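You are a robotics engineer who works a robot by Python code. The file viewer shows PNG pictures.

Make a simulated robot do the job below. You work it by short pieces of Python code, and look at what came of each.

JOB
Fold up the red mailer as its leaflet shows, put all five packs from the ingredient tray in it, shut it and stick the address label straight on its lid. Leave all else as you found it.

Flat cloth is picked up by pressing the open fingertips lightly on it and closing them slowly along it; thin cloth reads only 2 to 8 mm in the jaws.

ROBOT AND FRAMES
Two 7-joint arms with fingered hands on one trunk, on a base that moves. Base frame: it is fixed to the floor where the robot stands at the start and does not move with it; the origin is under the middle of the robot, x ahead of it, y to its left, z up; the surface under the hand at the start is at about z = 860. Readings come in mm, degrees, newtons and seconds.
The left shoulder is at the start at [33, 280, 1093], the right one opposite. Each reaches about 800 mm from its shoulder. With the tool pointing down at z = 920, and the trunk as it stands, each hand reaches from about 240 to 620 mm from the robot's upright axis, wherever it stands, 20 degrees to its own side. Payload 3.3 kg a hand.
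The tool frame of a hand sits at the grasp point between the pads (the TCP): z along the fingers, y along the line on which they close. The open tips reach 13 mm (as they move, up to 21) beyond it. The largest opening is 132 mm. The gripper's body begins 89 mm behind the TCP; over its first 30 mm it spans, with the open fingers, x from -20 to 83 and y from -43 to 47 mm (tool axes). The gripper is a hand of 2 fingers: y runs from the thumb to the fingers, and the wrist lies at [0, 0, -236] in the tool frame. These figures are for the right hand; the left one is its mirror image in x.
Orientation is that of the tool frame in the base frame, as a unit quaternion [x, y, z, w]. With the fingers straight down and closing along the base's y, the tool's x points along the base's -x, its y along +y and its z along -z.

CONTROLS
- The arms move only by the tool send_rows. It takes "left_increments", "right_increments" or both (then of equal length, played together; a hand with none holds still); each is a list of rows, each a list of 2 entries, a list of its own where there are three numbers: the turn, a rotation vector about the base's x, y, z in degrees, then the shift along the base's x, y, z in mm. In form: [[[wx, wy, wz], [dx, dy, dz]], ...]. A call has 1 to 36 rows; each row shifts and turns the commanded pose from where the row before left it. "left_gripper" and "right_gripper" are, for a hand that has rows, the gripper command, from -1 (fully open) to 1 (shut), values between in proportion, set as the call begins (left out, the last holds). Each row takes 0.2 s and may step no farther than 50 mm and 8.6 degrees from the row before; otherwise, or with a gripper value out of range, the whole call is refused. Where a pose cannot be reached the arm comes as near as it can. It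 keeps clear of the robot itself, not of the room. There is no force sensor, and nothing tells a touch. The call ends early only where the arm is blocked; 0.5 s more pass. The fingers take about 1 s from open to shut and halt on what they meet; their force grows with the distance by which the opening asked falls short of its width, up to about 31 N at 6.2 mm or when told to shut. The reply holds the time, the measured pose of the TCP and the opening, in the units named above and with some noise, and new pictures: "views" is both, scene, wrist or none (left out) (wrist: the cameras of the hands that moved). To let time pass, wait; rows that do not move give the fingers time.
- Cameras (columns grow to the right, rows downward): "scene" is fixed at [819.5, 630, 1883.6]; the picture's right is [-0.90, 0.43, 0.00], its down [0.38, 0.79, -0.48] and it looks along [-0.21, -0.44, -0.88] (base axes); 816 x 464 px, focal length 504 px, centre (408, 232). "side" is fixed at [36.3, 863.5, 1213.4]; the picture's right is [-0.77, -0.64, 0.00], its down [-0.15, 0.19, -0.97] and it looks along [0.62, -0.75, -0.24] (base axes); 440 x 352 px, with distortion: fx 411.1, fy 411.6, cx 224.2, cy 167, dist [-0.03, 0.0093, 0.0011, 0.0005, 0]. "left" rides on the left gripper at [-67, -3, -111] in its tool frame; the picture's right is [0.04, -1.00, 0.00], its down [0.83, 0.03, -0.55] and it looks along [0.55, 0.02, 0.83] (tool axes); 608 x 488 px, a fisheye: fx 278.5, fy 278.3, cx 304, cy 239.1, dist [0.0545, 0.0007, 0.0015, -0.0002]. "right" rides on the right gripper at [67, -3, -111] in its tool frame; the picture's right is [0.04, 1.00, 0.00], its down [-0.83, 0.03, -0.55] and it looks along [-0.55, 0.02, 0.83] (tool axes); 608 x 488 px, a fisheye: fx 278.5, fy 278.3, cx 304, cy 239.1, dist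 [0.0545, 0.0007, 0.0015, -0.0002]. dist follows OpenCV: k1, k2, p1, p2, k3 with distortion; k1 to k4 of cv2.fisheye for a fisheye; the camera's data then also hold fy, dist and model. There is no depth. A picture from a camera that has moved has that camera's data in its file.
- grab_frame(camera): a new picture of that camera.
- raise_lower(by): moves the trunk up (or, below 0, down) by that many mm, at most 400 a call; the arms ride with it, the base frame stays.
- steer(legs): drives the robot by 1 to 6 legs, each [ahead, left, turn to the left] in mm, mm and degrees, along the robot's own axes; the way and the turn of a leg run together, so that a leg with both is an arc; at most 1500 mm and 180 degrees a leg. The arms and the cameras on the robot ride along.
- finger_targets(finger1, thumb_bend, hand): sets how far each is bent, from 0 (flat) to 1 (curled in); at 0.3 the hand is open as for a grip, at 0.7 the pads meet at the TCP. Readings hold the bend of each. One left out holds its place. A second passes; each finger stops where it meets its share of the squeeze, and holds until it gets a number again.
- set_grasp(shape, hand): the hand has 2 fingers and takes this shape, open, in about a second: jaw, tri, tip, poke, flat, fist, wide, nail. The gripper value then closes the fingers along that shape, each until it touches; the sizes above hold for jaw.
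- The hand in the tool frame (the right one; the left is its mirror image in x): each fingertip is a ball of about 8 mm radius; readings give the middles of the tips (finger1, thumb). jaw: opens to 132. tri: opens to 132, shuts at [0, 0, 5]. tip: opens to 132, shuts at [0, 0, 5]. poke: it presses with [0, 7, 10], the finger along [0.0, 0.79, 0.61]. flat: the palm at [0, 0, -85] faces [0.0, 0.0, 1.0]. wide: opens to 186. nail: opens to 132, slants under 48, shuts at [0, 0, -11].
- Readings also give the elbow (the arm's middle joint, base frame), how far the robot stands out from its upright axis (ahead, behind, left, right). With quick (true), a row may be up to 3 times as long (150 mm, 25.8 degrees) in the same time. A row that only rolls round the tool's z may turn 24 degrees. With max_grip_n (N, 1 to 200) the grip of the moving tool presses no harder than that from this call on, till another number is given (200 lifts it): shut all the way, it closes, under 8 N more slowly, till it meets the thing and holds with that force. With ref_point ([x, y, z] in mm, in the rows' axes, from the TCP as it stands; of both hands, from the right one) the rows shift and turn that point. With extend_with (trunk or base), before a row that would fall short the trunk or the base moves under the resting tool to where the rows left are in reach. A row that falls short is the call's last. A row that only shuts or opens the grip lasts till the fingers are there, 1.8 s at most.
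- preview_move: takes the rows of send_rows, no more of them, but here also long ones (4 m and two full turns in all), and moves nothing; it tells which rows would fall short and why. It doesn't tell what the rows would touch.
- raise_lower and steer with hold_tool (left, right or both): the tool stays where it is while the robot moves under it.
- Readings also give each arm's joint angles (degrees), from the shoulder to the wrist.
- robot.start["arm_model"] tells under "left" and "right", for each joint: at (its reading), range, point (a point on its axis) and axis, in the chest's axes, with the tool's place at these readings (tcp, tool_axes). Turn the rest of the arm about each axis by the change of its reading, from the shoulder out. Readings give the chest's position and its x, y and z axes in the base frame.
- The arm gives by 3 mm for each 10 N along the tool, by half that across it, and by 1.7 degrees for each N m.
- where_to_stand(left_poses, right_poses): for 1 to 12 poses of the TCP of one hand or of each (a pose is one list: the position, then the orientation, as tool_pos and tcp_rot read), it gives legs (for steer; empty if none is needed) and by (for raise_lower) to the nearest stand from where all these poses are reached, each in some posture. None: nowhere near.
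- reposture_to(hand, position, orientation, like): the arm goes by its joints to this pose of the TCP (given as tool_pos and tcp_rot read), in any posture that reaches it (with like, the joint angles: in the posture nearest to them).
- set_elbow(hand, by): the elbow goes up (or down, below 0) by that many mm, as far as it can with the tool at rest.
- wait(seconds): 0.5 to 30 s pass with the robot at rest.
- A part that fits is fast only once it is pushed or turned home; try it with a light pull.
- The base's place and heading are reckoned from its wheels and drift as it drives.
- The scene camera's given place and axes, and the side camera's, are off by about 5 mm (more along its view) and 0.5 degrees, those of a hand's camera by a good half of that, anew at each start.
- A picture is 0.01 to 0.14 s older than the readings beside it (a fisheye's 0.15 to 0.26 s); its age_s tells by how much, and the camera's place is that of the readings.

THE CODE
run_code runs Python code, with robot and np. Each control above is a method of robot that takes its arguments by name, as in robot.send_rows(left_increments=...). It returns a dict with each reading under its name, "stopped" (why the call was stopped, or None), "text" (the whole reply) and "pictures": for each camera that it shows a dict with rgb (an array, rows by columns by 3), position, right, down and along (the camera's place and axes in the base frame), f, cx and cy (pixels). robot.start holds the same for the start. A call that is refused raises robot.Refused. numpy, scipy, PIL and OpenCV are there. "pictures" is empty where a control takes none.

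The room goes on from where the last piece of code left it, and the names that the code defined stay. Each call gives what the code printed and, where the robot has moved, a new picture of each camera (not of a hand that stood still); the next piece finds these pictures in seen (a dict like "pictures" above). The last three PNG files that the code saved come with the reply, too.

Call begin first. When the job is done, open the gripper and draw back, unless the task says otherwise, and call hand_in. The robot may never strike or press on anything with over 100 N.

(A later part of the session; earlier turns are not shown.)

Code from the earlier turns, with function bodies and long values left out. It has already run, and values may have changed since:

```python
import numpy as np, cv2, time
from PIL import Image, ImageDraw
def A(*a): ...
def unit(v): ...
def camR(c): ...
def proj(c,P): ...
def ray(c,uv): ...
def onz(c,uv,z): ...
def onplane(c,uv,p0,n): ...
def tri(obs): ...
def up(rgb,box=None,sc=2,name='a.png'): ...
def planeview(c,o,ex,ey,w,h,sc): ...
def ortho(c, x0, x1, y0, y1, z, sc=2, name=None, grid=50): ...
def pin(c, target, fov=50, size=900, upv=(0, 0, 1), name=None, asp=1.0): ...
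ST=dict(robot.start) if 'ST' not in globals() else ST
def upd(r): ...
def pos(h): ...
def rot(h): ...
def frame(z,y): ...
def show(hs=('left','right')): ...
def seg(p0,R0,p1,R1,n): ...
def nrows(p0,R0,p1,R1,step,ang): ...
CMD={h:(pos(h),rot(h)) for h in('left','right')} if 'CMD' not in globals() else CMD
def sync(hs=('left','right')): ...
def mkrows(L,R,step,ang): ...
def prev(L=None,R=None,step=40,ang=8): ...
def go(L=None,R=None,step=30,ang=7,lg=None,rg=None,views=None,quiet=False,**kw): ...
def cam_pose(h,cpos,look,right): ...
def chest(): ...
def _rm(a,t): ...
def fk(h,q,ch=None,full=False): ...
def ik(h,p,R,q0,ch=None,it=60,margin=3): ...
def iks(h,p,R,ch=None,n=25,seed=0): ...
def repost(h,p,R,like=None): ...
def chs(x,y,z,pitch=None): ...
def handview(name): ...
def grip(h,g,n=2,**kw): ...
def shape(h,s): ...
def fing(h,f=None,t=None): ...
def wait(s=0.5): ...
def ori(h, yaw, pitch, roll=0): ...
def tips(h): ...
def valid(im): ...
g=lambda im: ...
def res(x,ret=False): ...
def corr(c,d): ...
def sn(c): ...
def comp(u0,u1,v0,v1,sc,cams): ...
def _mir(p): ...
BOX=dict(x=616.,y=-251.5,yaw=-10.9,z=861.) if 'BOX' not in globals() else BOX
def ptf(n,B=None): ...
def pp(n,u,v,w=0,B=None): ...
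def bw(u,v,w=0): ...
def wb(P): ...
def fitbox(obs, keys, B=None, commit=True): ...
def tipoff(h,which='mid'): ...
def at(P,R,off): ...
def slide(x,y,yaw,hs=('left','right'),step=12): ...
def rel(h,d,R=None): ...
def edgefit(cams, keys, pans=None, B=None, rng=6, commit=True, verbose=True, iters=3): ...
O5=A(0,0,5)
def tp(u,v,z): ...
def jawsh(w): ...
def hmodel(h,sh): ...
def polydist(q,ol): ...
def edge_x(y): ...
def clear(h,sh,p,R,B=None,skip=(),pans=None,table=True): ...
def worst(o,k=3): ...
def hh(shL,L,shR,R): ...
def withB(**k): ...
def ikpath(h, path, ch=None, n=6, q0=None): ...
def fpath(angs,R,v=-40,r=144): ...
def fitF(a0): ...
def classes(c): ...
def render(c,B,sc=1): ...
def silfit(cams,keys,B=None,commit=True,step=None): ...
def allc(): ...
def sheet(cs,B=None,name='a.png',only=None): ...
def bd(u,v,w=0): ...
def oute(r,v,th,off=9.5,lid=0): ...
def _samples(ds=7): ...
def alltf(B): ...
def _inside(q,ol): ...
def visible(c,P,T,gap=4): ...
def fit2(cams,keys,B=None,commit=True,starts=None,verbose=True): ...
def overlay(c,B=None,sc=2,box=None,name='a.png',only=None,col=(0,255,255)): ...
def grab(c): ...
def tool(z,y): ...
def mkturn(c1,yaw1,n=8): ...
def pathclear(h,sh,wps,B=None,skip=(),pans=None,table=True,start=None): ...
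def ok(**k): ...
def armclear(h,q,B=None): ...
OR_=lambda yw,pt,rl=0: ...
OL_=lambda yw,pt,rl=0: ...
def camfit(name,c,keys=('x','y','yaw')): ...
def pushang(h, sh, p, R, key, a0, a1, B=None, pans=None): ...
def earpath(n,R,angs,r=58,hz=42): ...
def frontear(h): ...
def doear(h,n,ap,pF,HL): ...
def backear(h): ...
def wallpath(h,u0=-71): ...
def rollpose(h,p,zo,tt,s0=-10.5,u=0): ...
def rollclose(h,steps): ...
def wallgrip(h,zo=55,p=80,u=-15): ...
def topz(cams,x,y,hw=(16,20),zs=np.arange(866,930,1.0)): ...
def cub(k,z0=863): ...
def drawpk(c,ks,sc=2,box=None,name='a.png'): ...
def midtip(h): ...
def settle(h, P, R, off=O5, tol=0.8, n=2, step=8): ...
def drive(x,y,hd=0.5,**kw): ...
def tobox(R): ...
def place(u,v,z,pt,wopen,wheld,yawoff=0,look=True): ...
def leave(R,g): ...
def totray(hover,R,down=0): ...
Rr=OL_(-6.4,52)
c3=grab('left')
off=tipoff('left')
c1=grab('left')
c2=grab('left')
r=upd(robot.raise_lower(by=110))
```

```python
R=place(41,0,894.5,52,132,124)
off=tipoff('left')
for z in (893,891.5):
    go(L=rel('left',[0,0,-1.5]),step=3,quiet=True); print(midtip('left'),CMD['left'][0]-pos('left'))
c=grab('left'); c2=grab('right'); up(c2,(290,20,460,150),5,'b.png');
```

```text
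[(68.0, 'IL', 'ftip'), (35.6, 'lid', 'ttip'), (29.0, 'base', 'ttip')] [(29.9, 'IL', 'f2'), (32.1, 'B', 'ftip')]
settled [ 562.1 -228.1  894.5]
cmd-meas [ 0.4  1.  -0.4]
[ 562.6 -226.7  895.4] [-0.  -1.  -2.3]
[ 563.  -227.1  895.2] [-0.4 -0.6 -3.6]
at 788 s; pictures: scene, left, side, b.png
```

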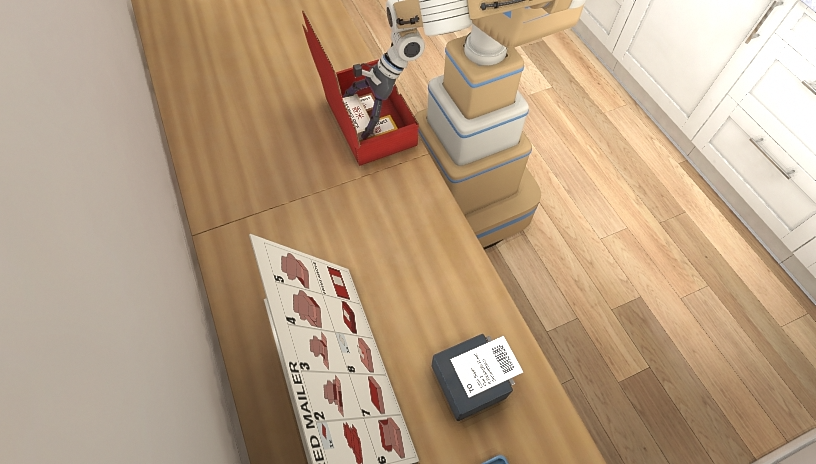

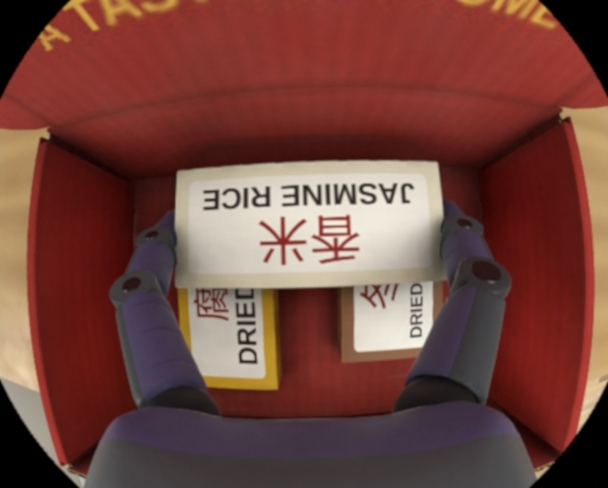

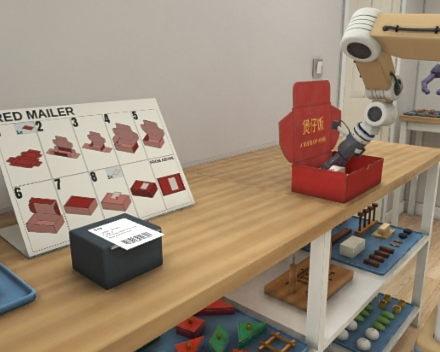

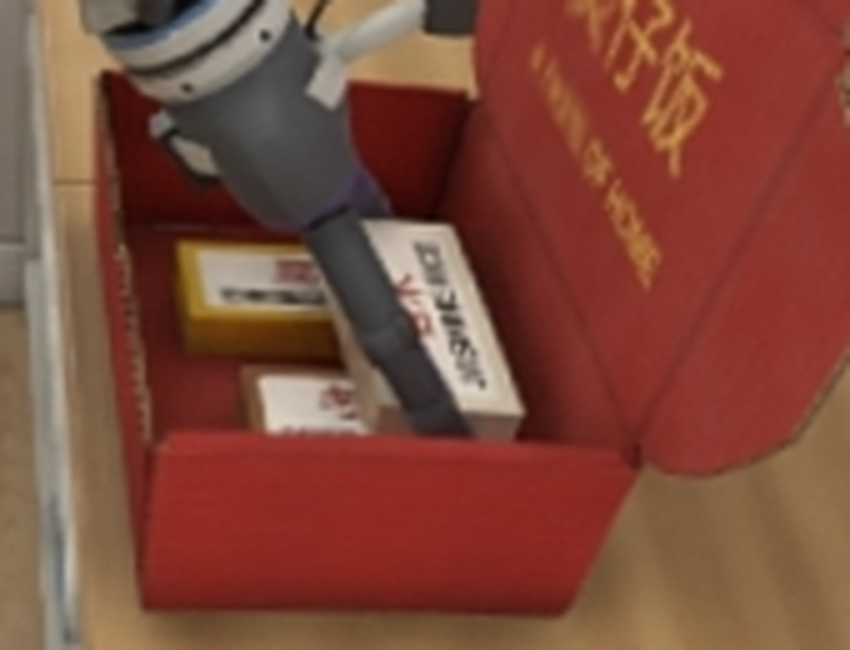

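```python
go(L=rel('left',[0,0,3]),step=4,quiet=True)
fing('left',0.25,0.25); wait(0.6); print(ST['left_width']); cA=grab('left')
go(L=rel('left',[0,0,45]),step=12,quiet=True); go(L=at(tp(0,0,985),R,O5),step=15,quiet=True); cB=grab('left')
go(L=at(tp(-35,10,1030),R,O5),step=20,quiet=True,lg=-0.6); cC=grab('left')
Image.fromarray(np.hstack([cA['rgb'],cB['rgb'],cC['rgb']])).save('a.png')
Rq=OL_(-9,36)
cH,c0=totray((780,745,985),Rq,150)
w=at(A(860,745,930),Rq,O5)
if ok(L=w):
    go(L=w,step=15); c1=grab('left'); print(topz([cH,c0,c1],888,750,hw=(12,20)))
    ortho(c1,810,970,660,840,880,5,'b.png',grid=20)
```

```text
144.1
leg [ 69. 687.  -1.] stopped None base [152.3, 324.3, 1.3] chest [159.0, 324.0, 1250.4] out [407.0, 310.0, 345.0, 637.0]
left [775.5 746.6 989.5] z [0.8, 0.13, -0.59] y [-0.16, 0.99, -0.0] w 101.8 J [108, 53, -92, 89, -57, -27, -145] el [363.0, 827.0, 1146.0]
[169.2, 325.8, 1098.6] [658.0, 310.0, 560.0, 638.0]
left err [ 0.7 -1.6 -0.8] ang 0.2
left [856.7 742.8 932.1] z [0.8, 0.13, -0.59] y [-0.16, 0.99, -0.0] w 101.8 J [99, 39, -96, 62, -41, -20, -157] el [419.0, 774.0, 1116.0]
(np.float64(891.0), np.float64(0.88))
at 807 s; pictures: scene, right, left, side, a.png, b.png
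```

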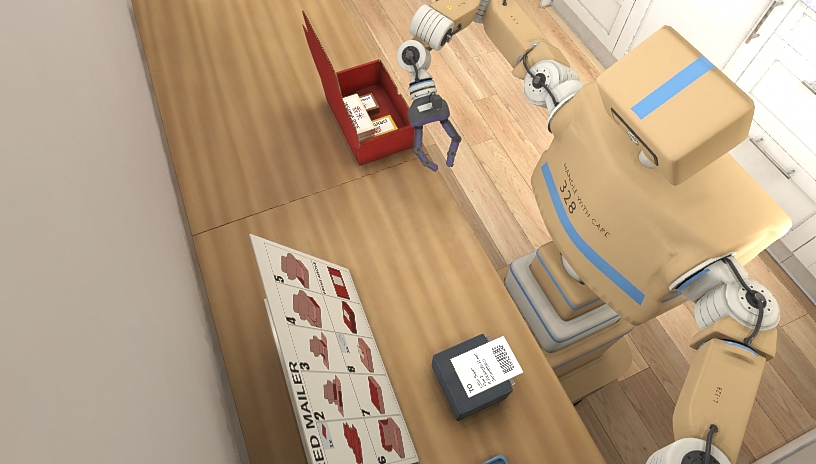

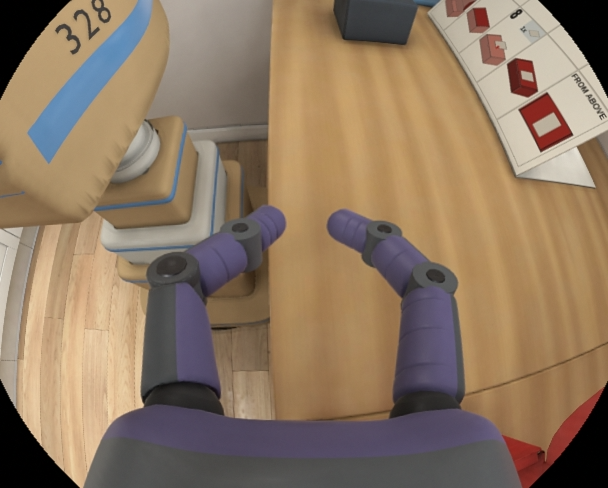

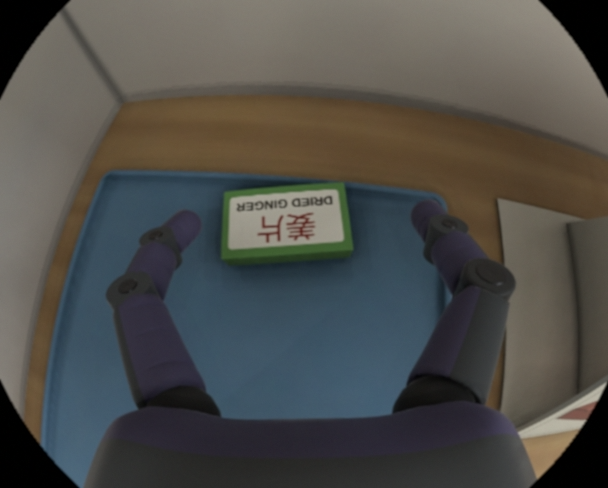

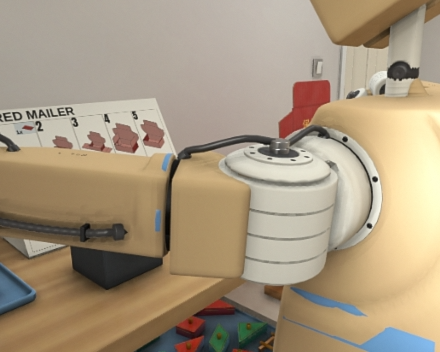

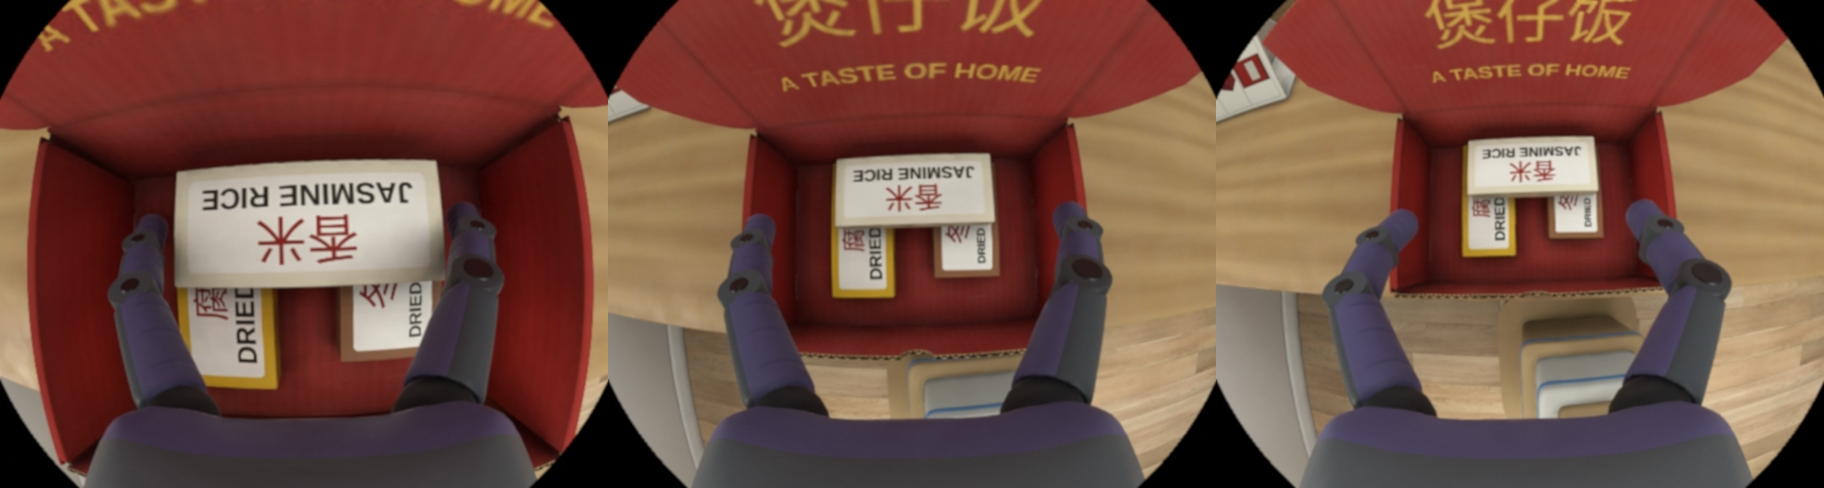

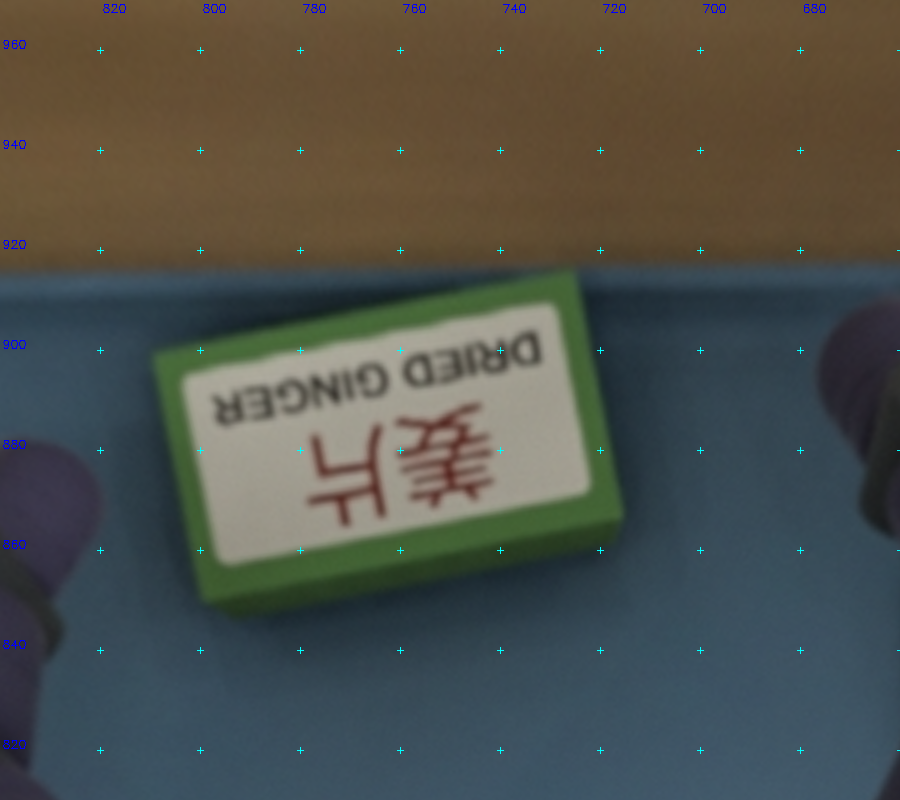

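```python
for pt in (56,53,50,47,44,40):
    R=OL_(-11,pt); t=prev(L=[at(A(872,760,915),R,O5),at(A(882,762.3,875),R,O5)])
    print(pt,t.split('\n')[0][:150], worst(clear('left',jawsh(100),*at(tp(-17,0,895),OL_(-BOX['yaw'],pt),O5),table=False),1))
```

```text
56 left hand would fall short: row 3 (row 3: the arm is stretched; short by 7.0 mm and 6.0 degrees; no clear posture reaches the last pose from here; it  [(19.1, 'F', 'f1')]
53 left hand would fall short: row 3 (row 3: the arm is stretched; short by 7.0 mm and 5.0 degrees; no clear posture reaches the last pose from here; it  [(15.3, 'F', 't1')]
50 left hand would fall short: row 2 (row 2: the arm is stretched; short by 5.0 mm and 3.0 degrees; the last pose is in reach with the trunk moved by -50 [(11.5, 'F', 't1')]
47 every row is in reach [(7.8, 'F', 't1')]
44 every row is in reach [(3.9, 'F', 'f1')]
40 every row is in reach [(-1.4, 'F', 'f1')]
at 807 s; pictures: scene, side
```

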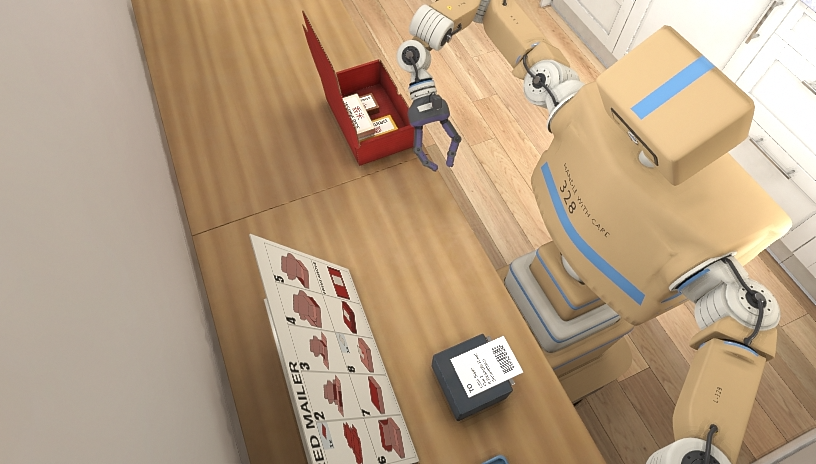

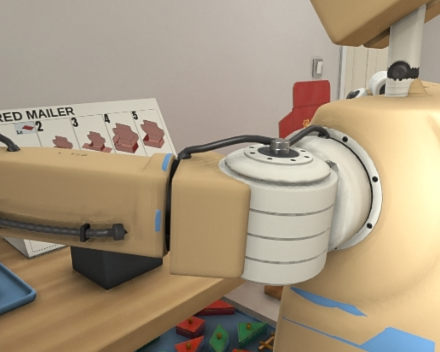

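```python
Rq=OL_(-11,46)
go(L=[at(A(872,760,915),Rq,O5),at(A(881,762,895),Rq,O5)],step=10); c=grab('left')
ortho(c,820,950,680,840,880,5,'b.png',grid=20); print(tips('left'))
```

```text
left err [ 3.2  0.3 -1.8] ang 0.1
left [880.8 761.6 896.8] z [0.68, 0.13, -0.72] y [-0.19, 0.98, -0.0] w 101.8 J [98, 13, -136, 14, -34, 24, -140] el [467.0, 661.0, 1100.0]
[[873.3 821.1 892.7]
 [895.6 702.7 893.9]]
at 808 s; pictures: scene, left, side, b.png
```

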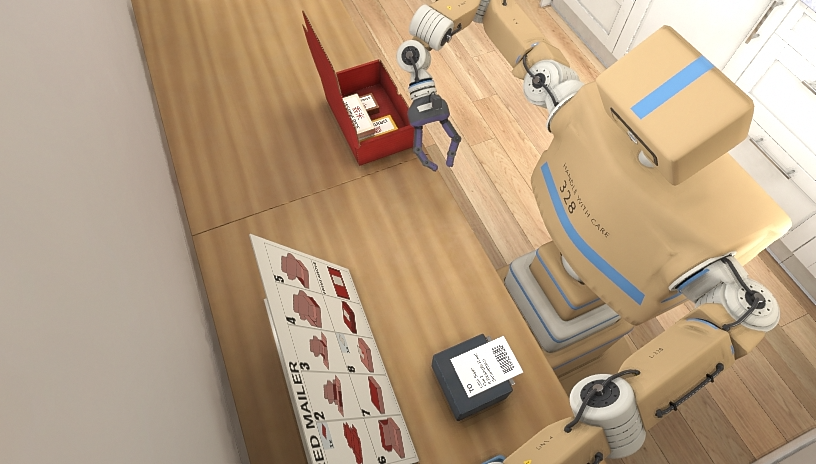

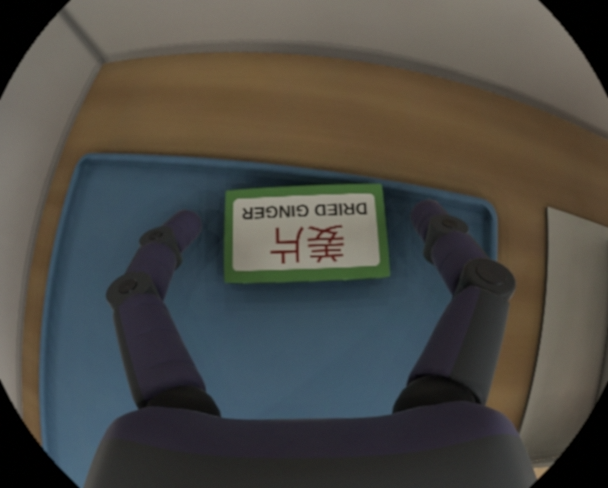

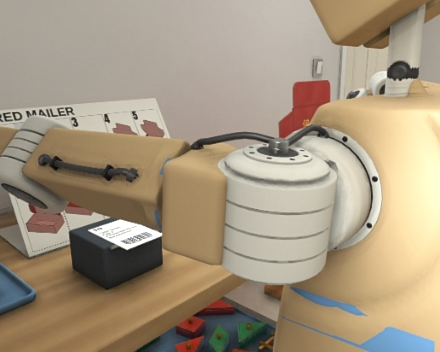

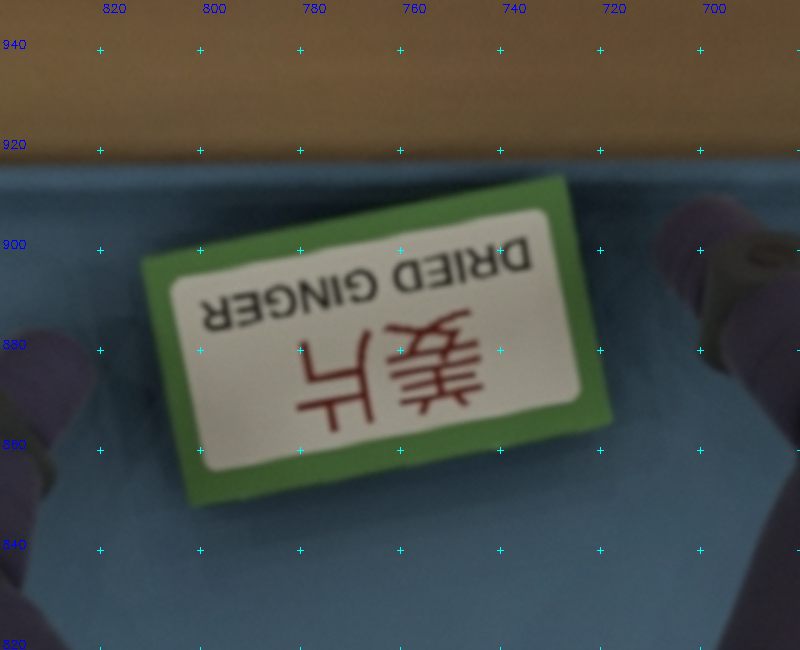

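```python
go(L=at(A(879.5,764,881),Rq,O5),step=6,quiet=True); print(tips('left'))
settle('left',A(881,764.3,875),Rq,n=1); print(CMD['left'][0]-pos('left'),tips('left'))
grip('left',1,n=3,max_grip_n=12); print('w',ST['left_width'],tips('left')); zg=midtip('left')[2]
c1=grab('left')
go(L=rel('left',[-10,0,24]),step=6,quiet=True); print('w',ST['left_width'])
c2=grab('left'); Image.fromarray(np.hstack([c1['rgb'],c2['rgb']])).save('a.png')
```

```text
[[871.2 823.  878.8]
 [893.5 704.6 880. ]]
settled [881.  763.9 874.3]
[-2.6  0.3  2.4] [[869.9 822.6 873.9]
 [892.6 704.4 874.9]]
w 78.2 [[872.1 808.2 874.8]
 [890.1 713.8 874.4]]
w 76.2
at 814 s; pictures: scene, left, side, a.png
```

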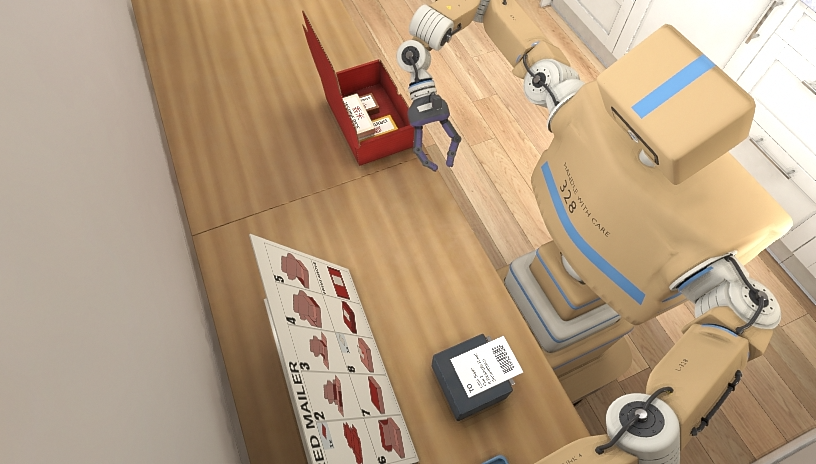

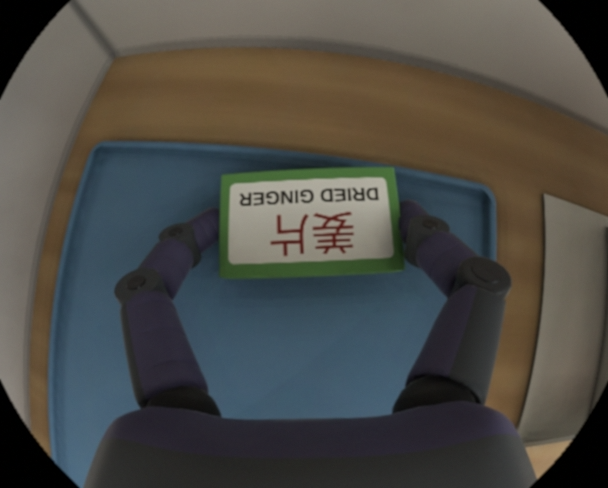

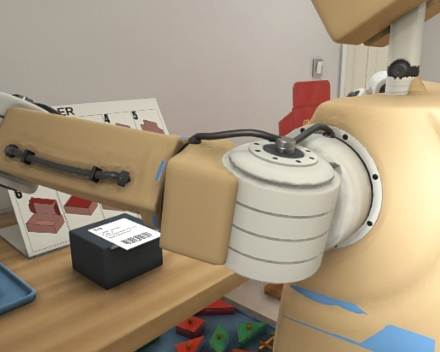

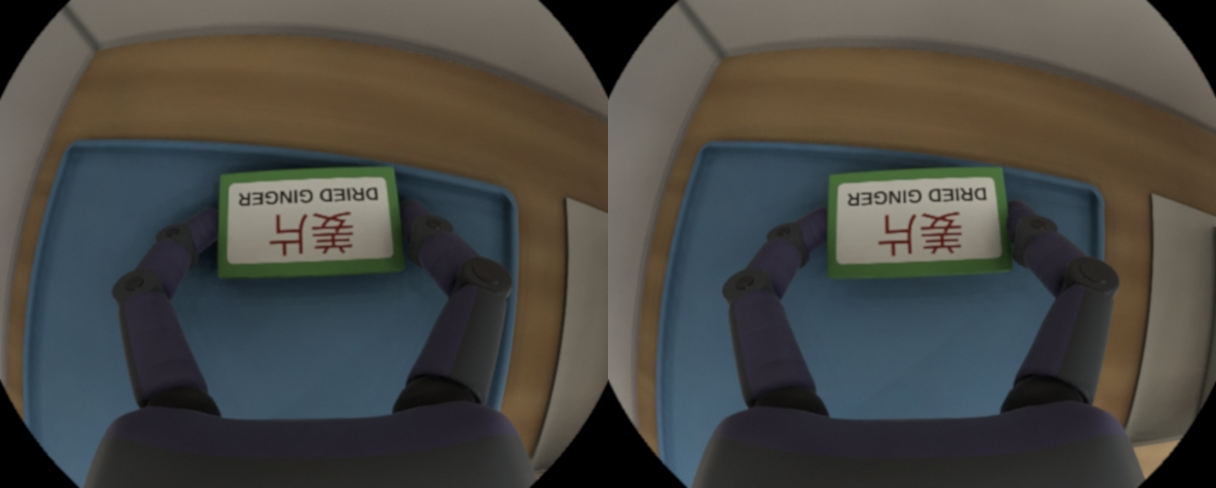

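```python
go(L=rel('left',[-90,0,50]),step=15,quiet=True); print(ST['left_width'],ST['stands out'])
r=upd(robot.raise_lower(by=152)); sync(); assert not r['stopped']; print(ST['left_width'])
cs=tobox(OL_(0,47)); print(ST['left_width'])
```

```text
76.2 [658.0, 310.0, 541.0, 638.0]
76.2
leg [ -78. -684.    0.] stopped None base [88.8, -361.4, 1.5] chest [93.6, -366.7, 1251.9] out [405.0, 309.0, 335.0, 640.0]
left [ 471.7 -214.2 1038.8] z [0.68, 0.0, -0.73] y [0.0, 1.0, 0.0] w 76.2 J [130, -4, -122, 141, -71, -28, -40] el [335.0, -122.0, 1428.0]
{'x': 526.9, 'y': -220.8, 'yaw': 1.1} score [1.16, 1.16, 1.16, 1.16, 1.16]
76.2
at 827 s; pictures: scene, right, left, side, a.png, b.png
```

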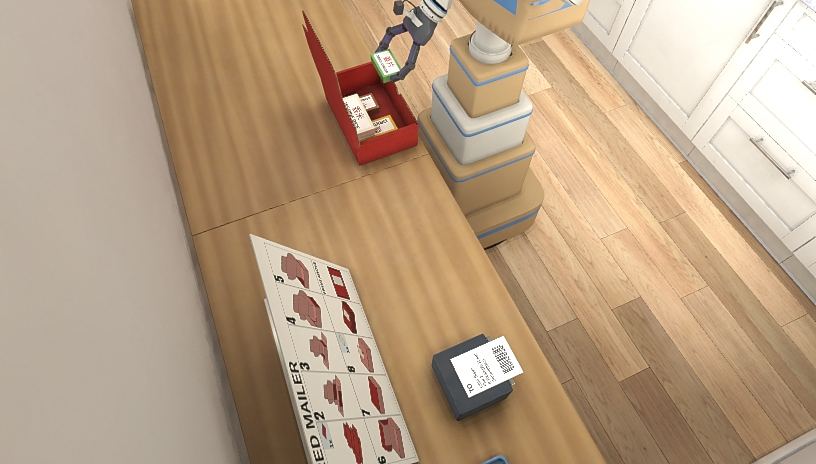

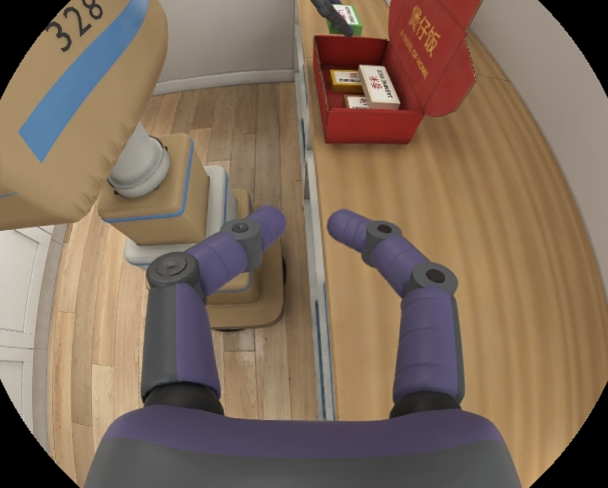

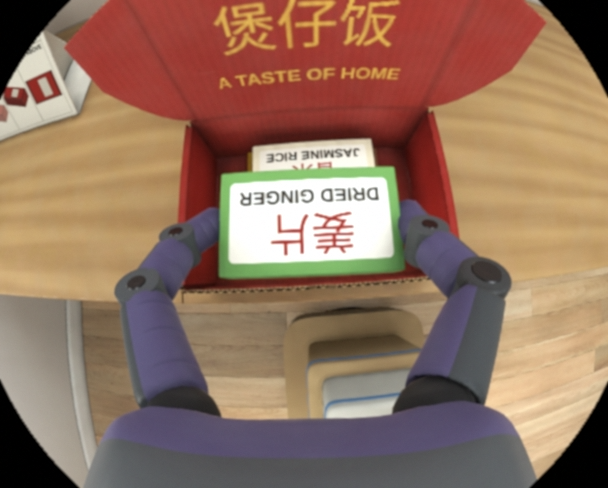

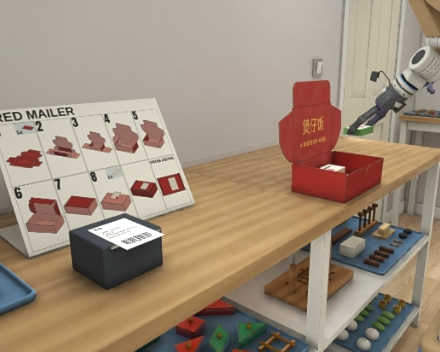

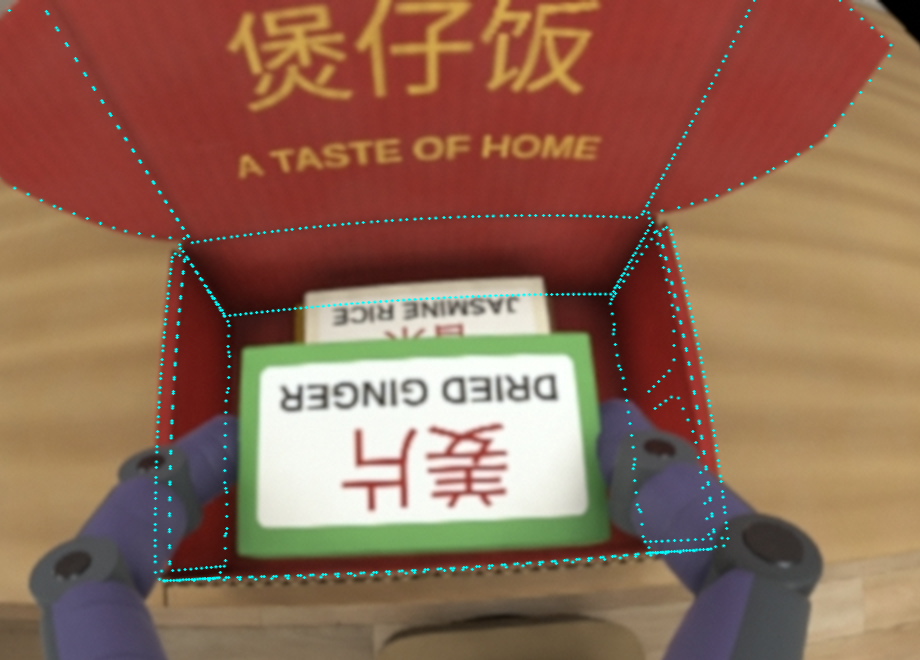

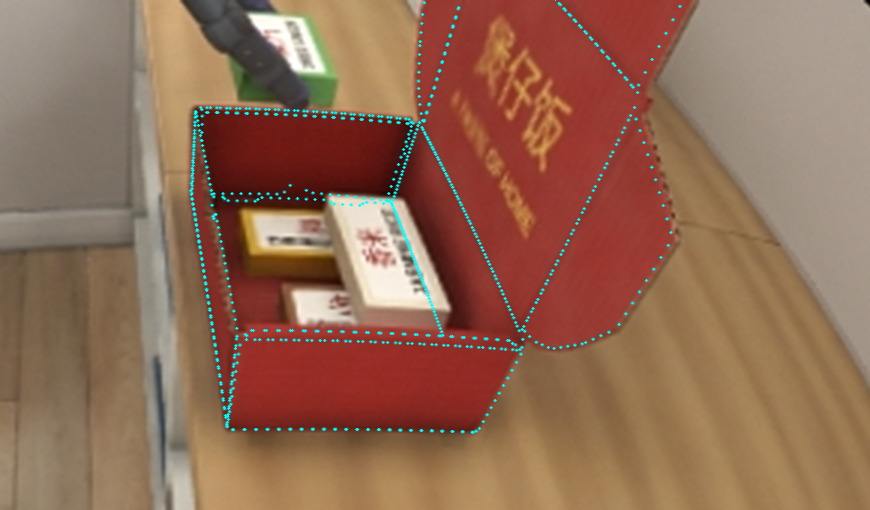

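```python
off=tipoff('left'); R=OL_(-BOX['yaw'],48)
w=[at(tp(-18,0,1000),R,off),at(tp(-17,0,930),R,off)]
print(pathclear('left',jawsh(80),w+[at(tp(-16,0,895),R,off)]))
assert ok(L=w); go(L=w,step=18,quiet=True)
c=grab('left')
Image.fromarray(planeview(c,tp(90,120,907),bd(0,-1),bd(-1,0),240,180,4)).save('b.png')
print(wb(midtip('left')))
```

```text
[(80.1, 'F', 'f2'), (31.7, 'F', 'f1'), (9.7, 'F', 'f1')]
[-17.4   1.2  69.2]
at 829 s; pictures: scene, left, side, b.png
```

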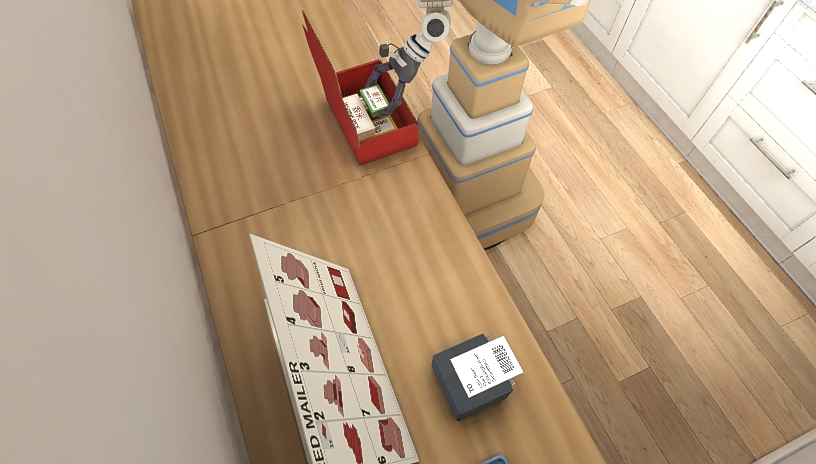

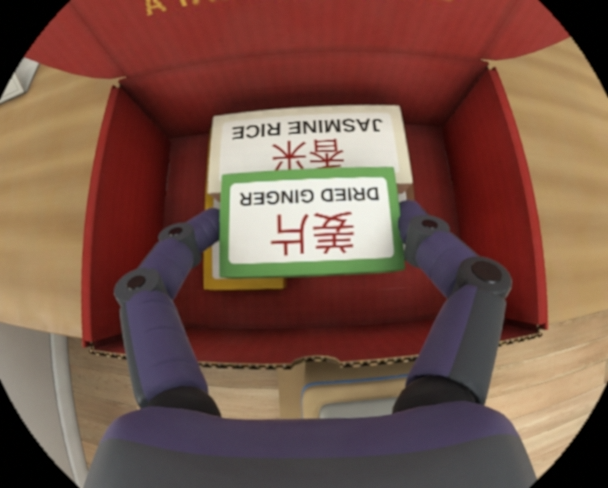

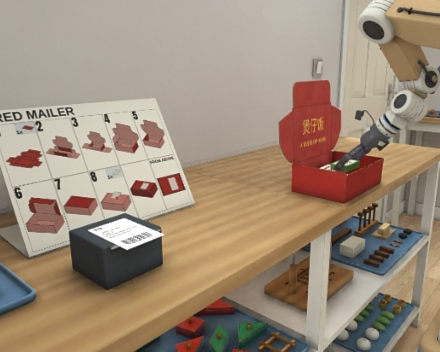

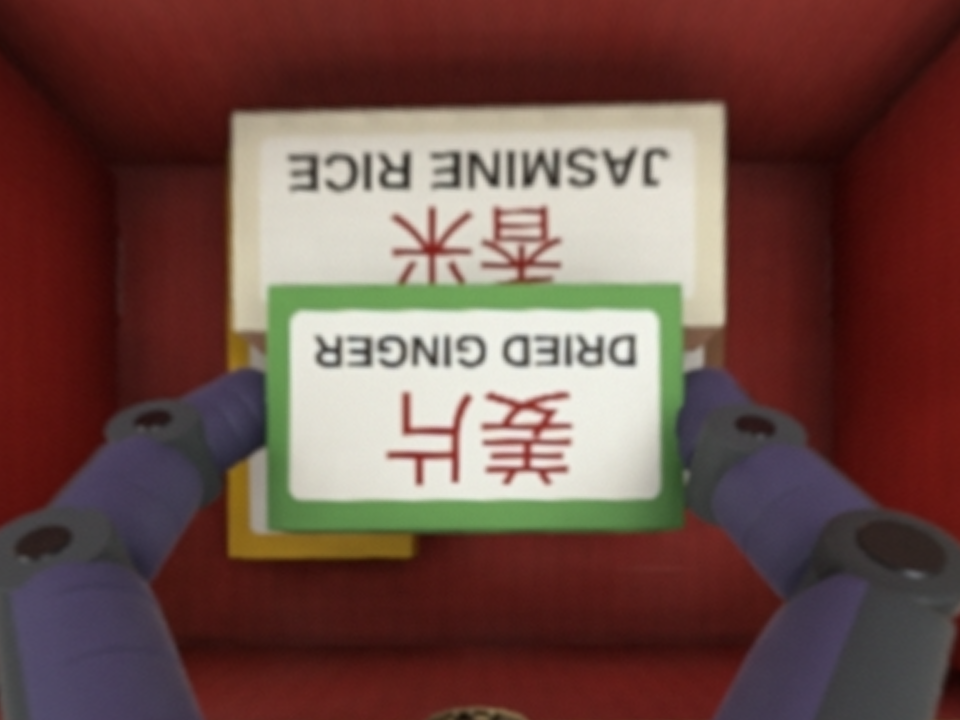

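```python
R=OL_(-BOX['yaw'],49.5)
go(L=[at(tp(-21,0,920),R,off),at(tp(-21,0,899),R,off)],step=8,quiet=True)
settle('left',tp(-21,0,895.8),R,off,n=1); print('cmd-meas',CMD['left'][0]-pos('left'))
V=leave(R,-0.45)
```

```text
settled [ 506.2 -222.1  896.8]
cmd-meas [-0.  -0.8 -0.5]
96.7
at 836 s; pictures: scene, left, side, a.png
```

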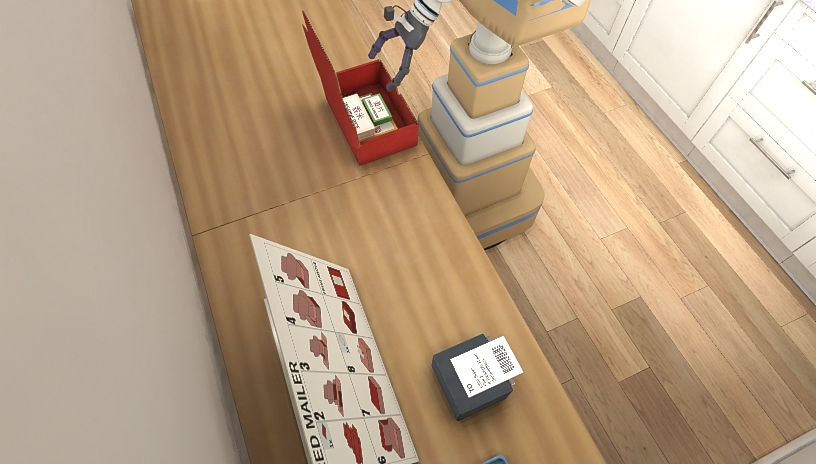

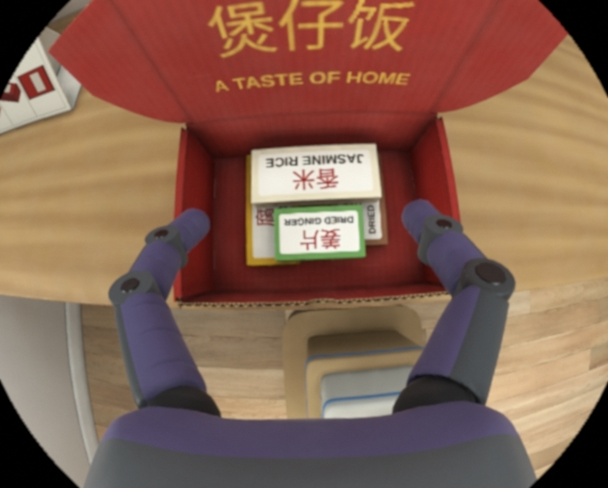

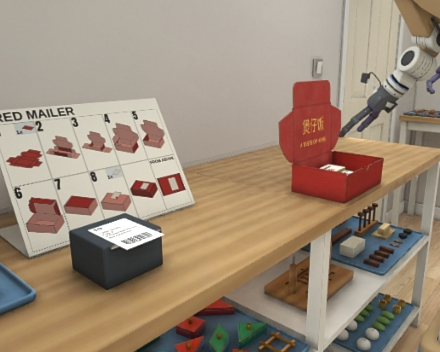

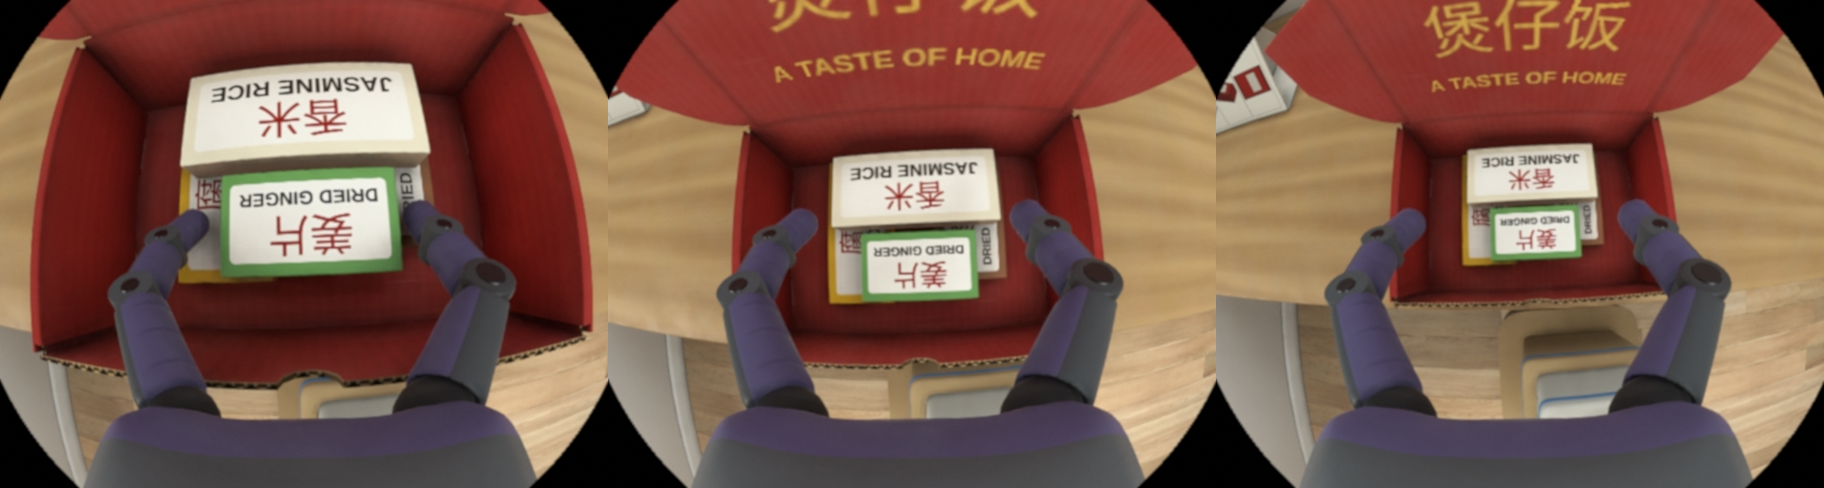

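```python
def totray(hover,R,bx=105):
    drive(bx,321)
    w=[at(A(600,680,1040),R,O5),at(A(*hover),R,O5)]
    assert ok(L=w); go(L=w,step=30,quiet=True); show(['left']); print(ST['chest position'],ST['stands out'])
    return grab('left')
Ru=OL_(-7,58)
c0=totray((640,735,960),Ru)
ortho(c0,560,760,630,850,876,4,'b.png',grid=20);
```

```text
leg [ 34. 681.   0.] stopped None base [105.2, 323.8, 1.1] chest [110.0, 319.2, 1251.9] out [421.0, 310.0, 342.0, 638.0]
left [637.8 736.  965.1] z [0.52, 0.06, -0.85] y [-0.12, 0.99, -0.0] w 96.7 J [108, 50, -124, 93, -47, -14, -134] el [315.0, 817.0, 1298.0]
[111.1, 322.1, 1252.6] [564.0, 310.0, 564.0, 635.0]
at 842 s; pictures: scene, right, left, side, b.png
```

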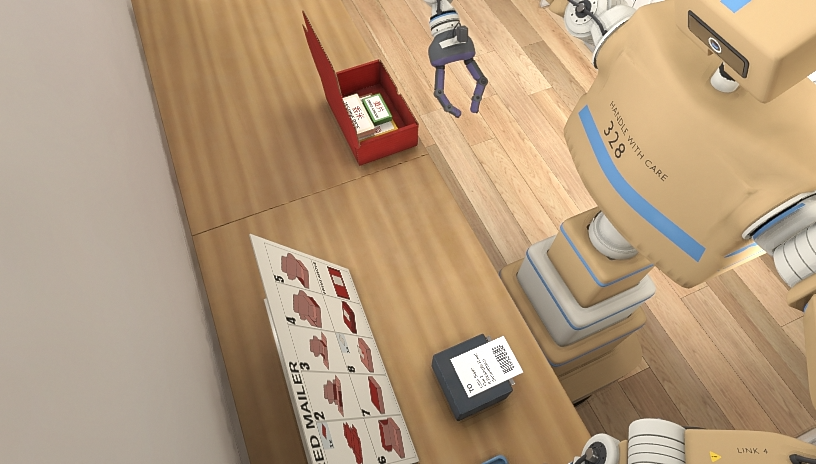

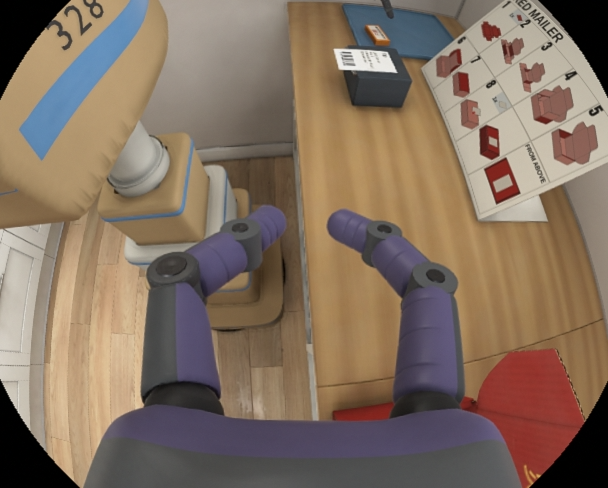

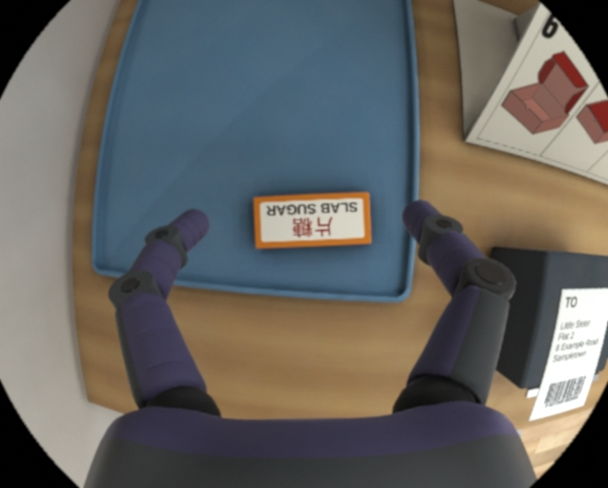

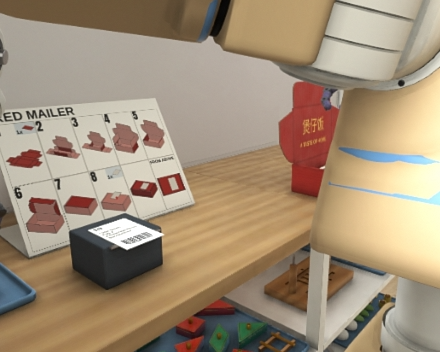

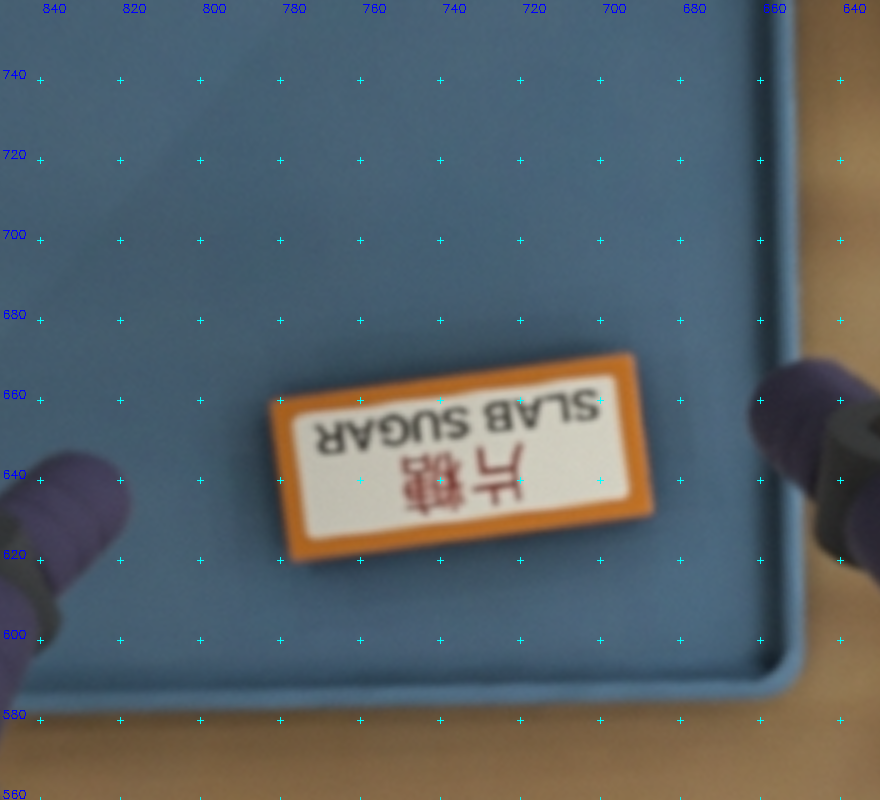

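```python
Ru=OL_(-7.4,58)
go(L=at(A(645.6,734.5,900),Ru,O5),step=15,lg=-0.68,quiet=True); c1=grab('left')
go(L=at(A(645.6,734.5,880),Ru,O5),step=7); print(tips('left')); c2=grab('left')
Image.fromarray(np.hstack([ortho(c,610,690,670,800,876,4.5,None,grid=20) for c in(c0,c1,c2)])).save('a.png')
```

```text
left err [-0.4  0.3  1.3] ang 0.2
left [642.6 734.5 885.5] z [0.53, 0.07, -0.85] y [-0.13, 0.99, -0.0] w 108.6 J [95, 46, -125, 85, -35, -17, -137] el [334.0, 804.0, 1255.0]
[[636.9 797.1 881.1]
 [654.2 671.6 881.5]]
at 845 s; pictures: scene, left, side, a.png
```

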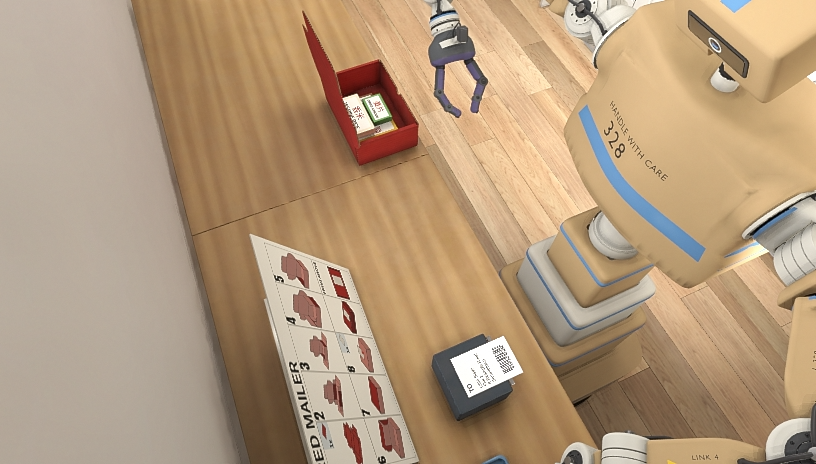

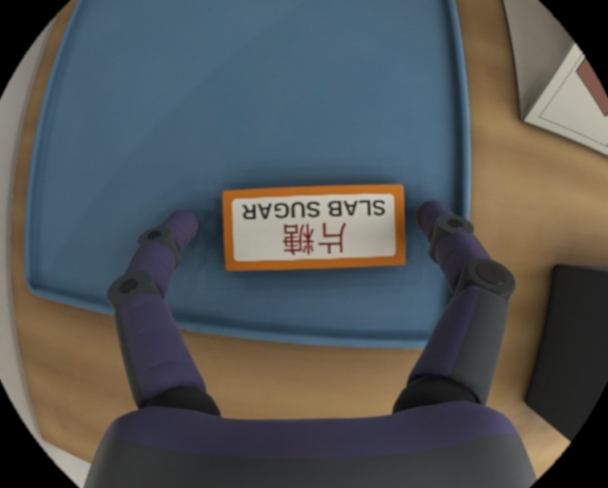

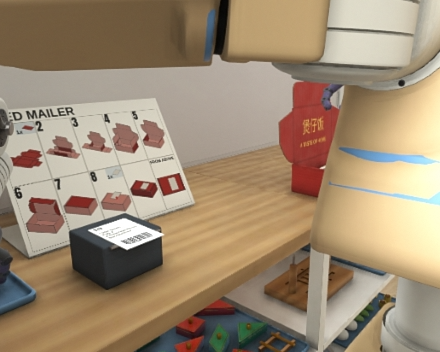

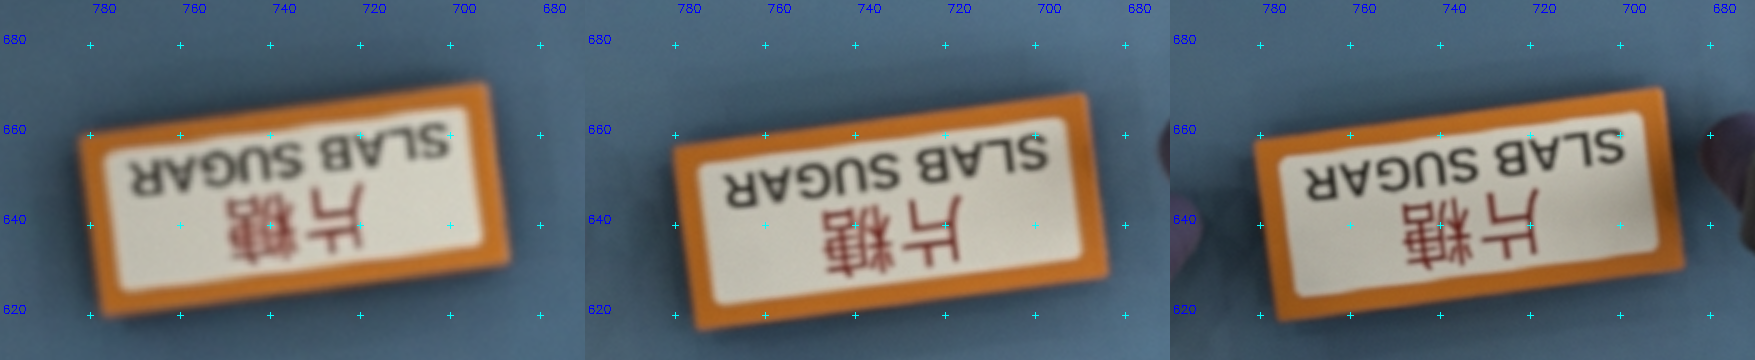

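```python
go(L=at(A(644.5,733.3,872),Ru,O5),step=4); print(tips('left'))
grip('left',1,n=3,max_grip_n=12); print('w',ST['left_width'],tips('left')); zg=midtip('left')[2]
c1=grab('left')
go(L=rel('left',[0,0,24]),step=6,quiet=True); wait(0.5); print('w',ST['left_width'])
c2=grab('left'); Image.fromarray(np.hstack([c1['rgb'],c2['rgb']])).save('a.png')
```

```text
left err [1.2 0.5 2.8] ang 0.2
left [643.1 733.5 879. ] z [0.53, 0.07, -0.85] y [-0.13, 0.99, 0.0] w 110.4 J [94, 46, -125, 84, -34, -18, -137] el [336.0, 803.0, 1251.0]
[[637.5 796.1 874.8]
 [654.6 670.6 874.8]]
w 97.6 [[637.8 790.5 875.5]
 [653.7 674.9 875.8]]
w 81.3
at 849 s; pictures: scene, left, side, a.png
```

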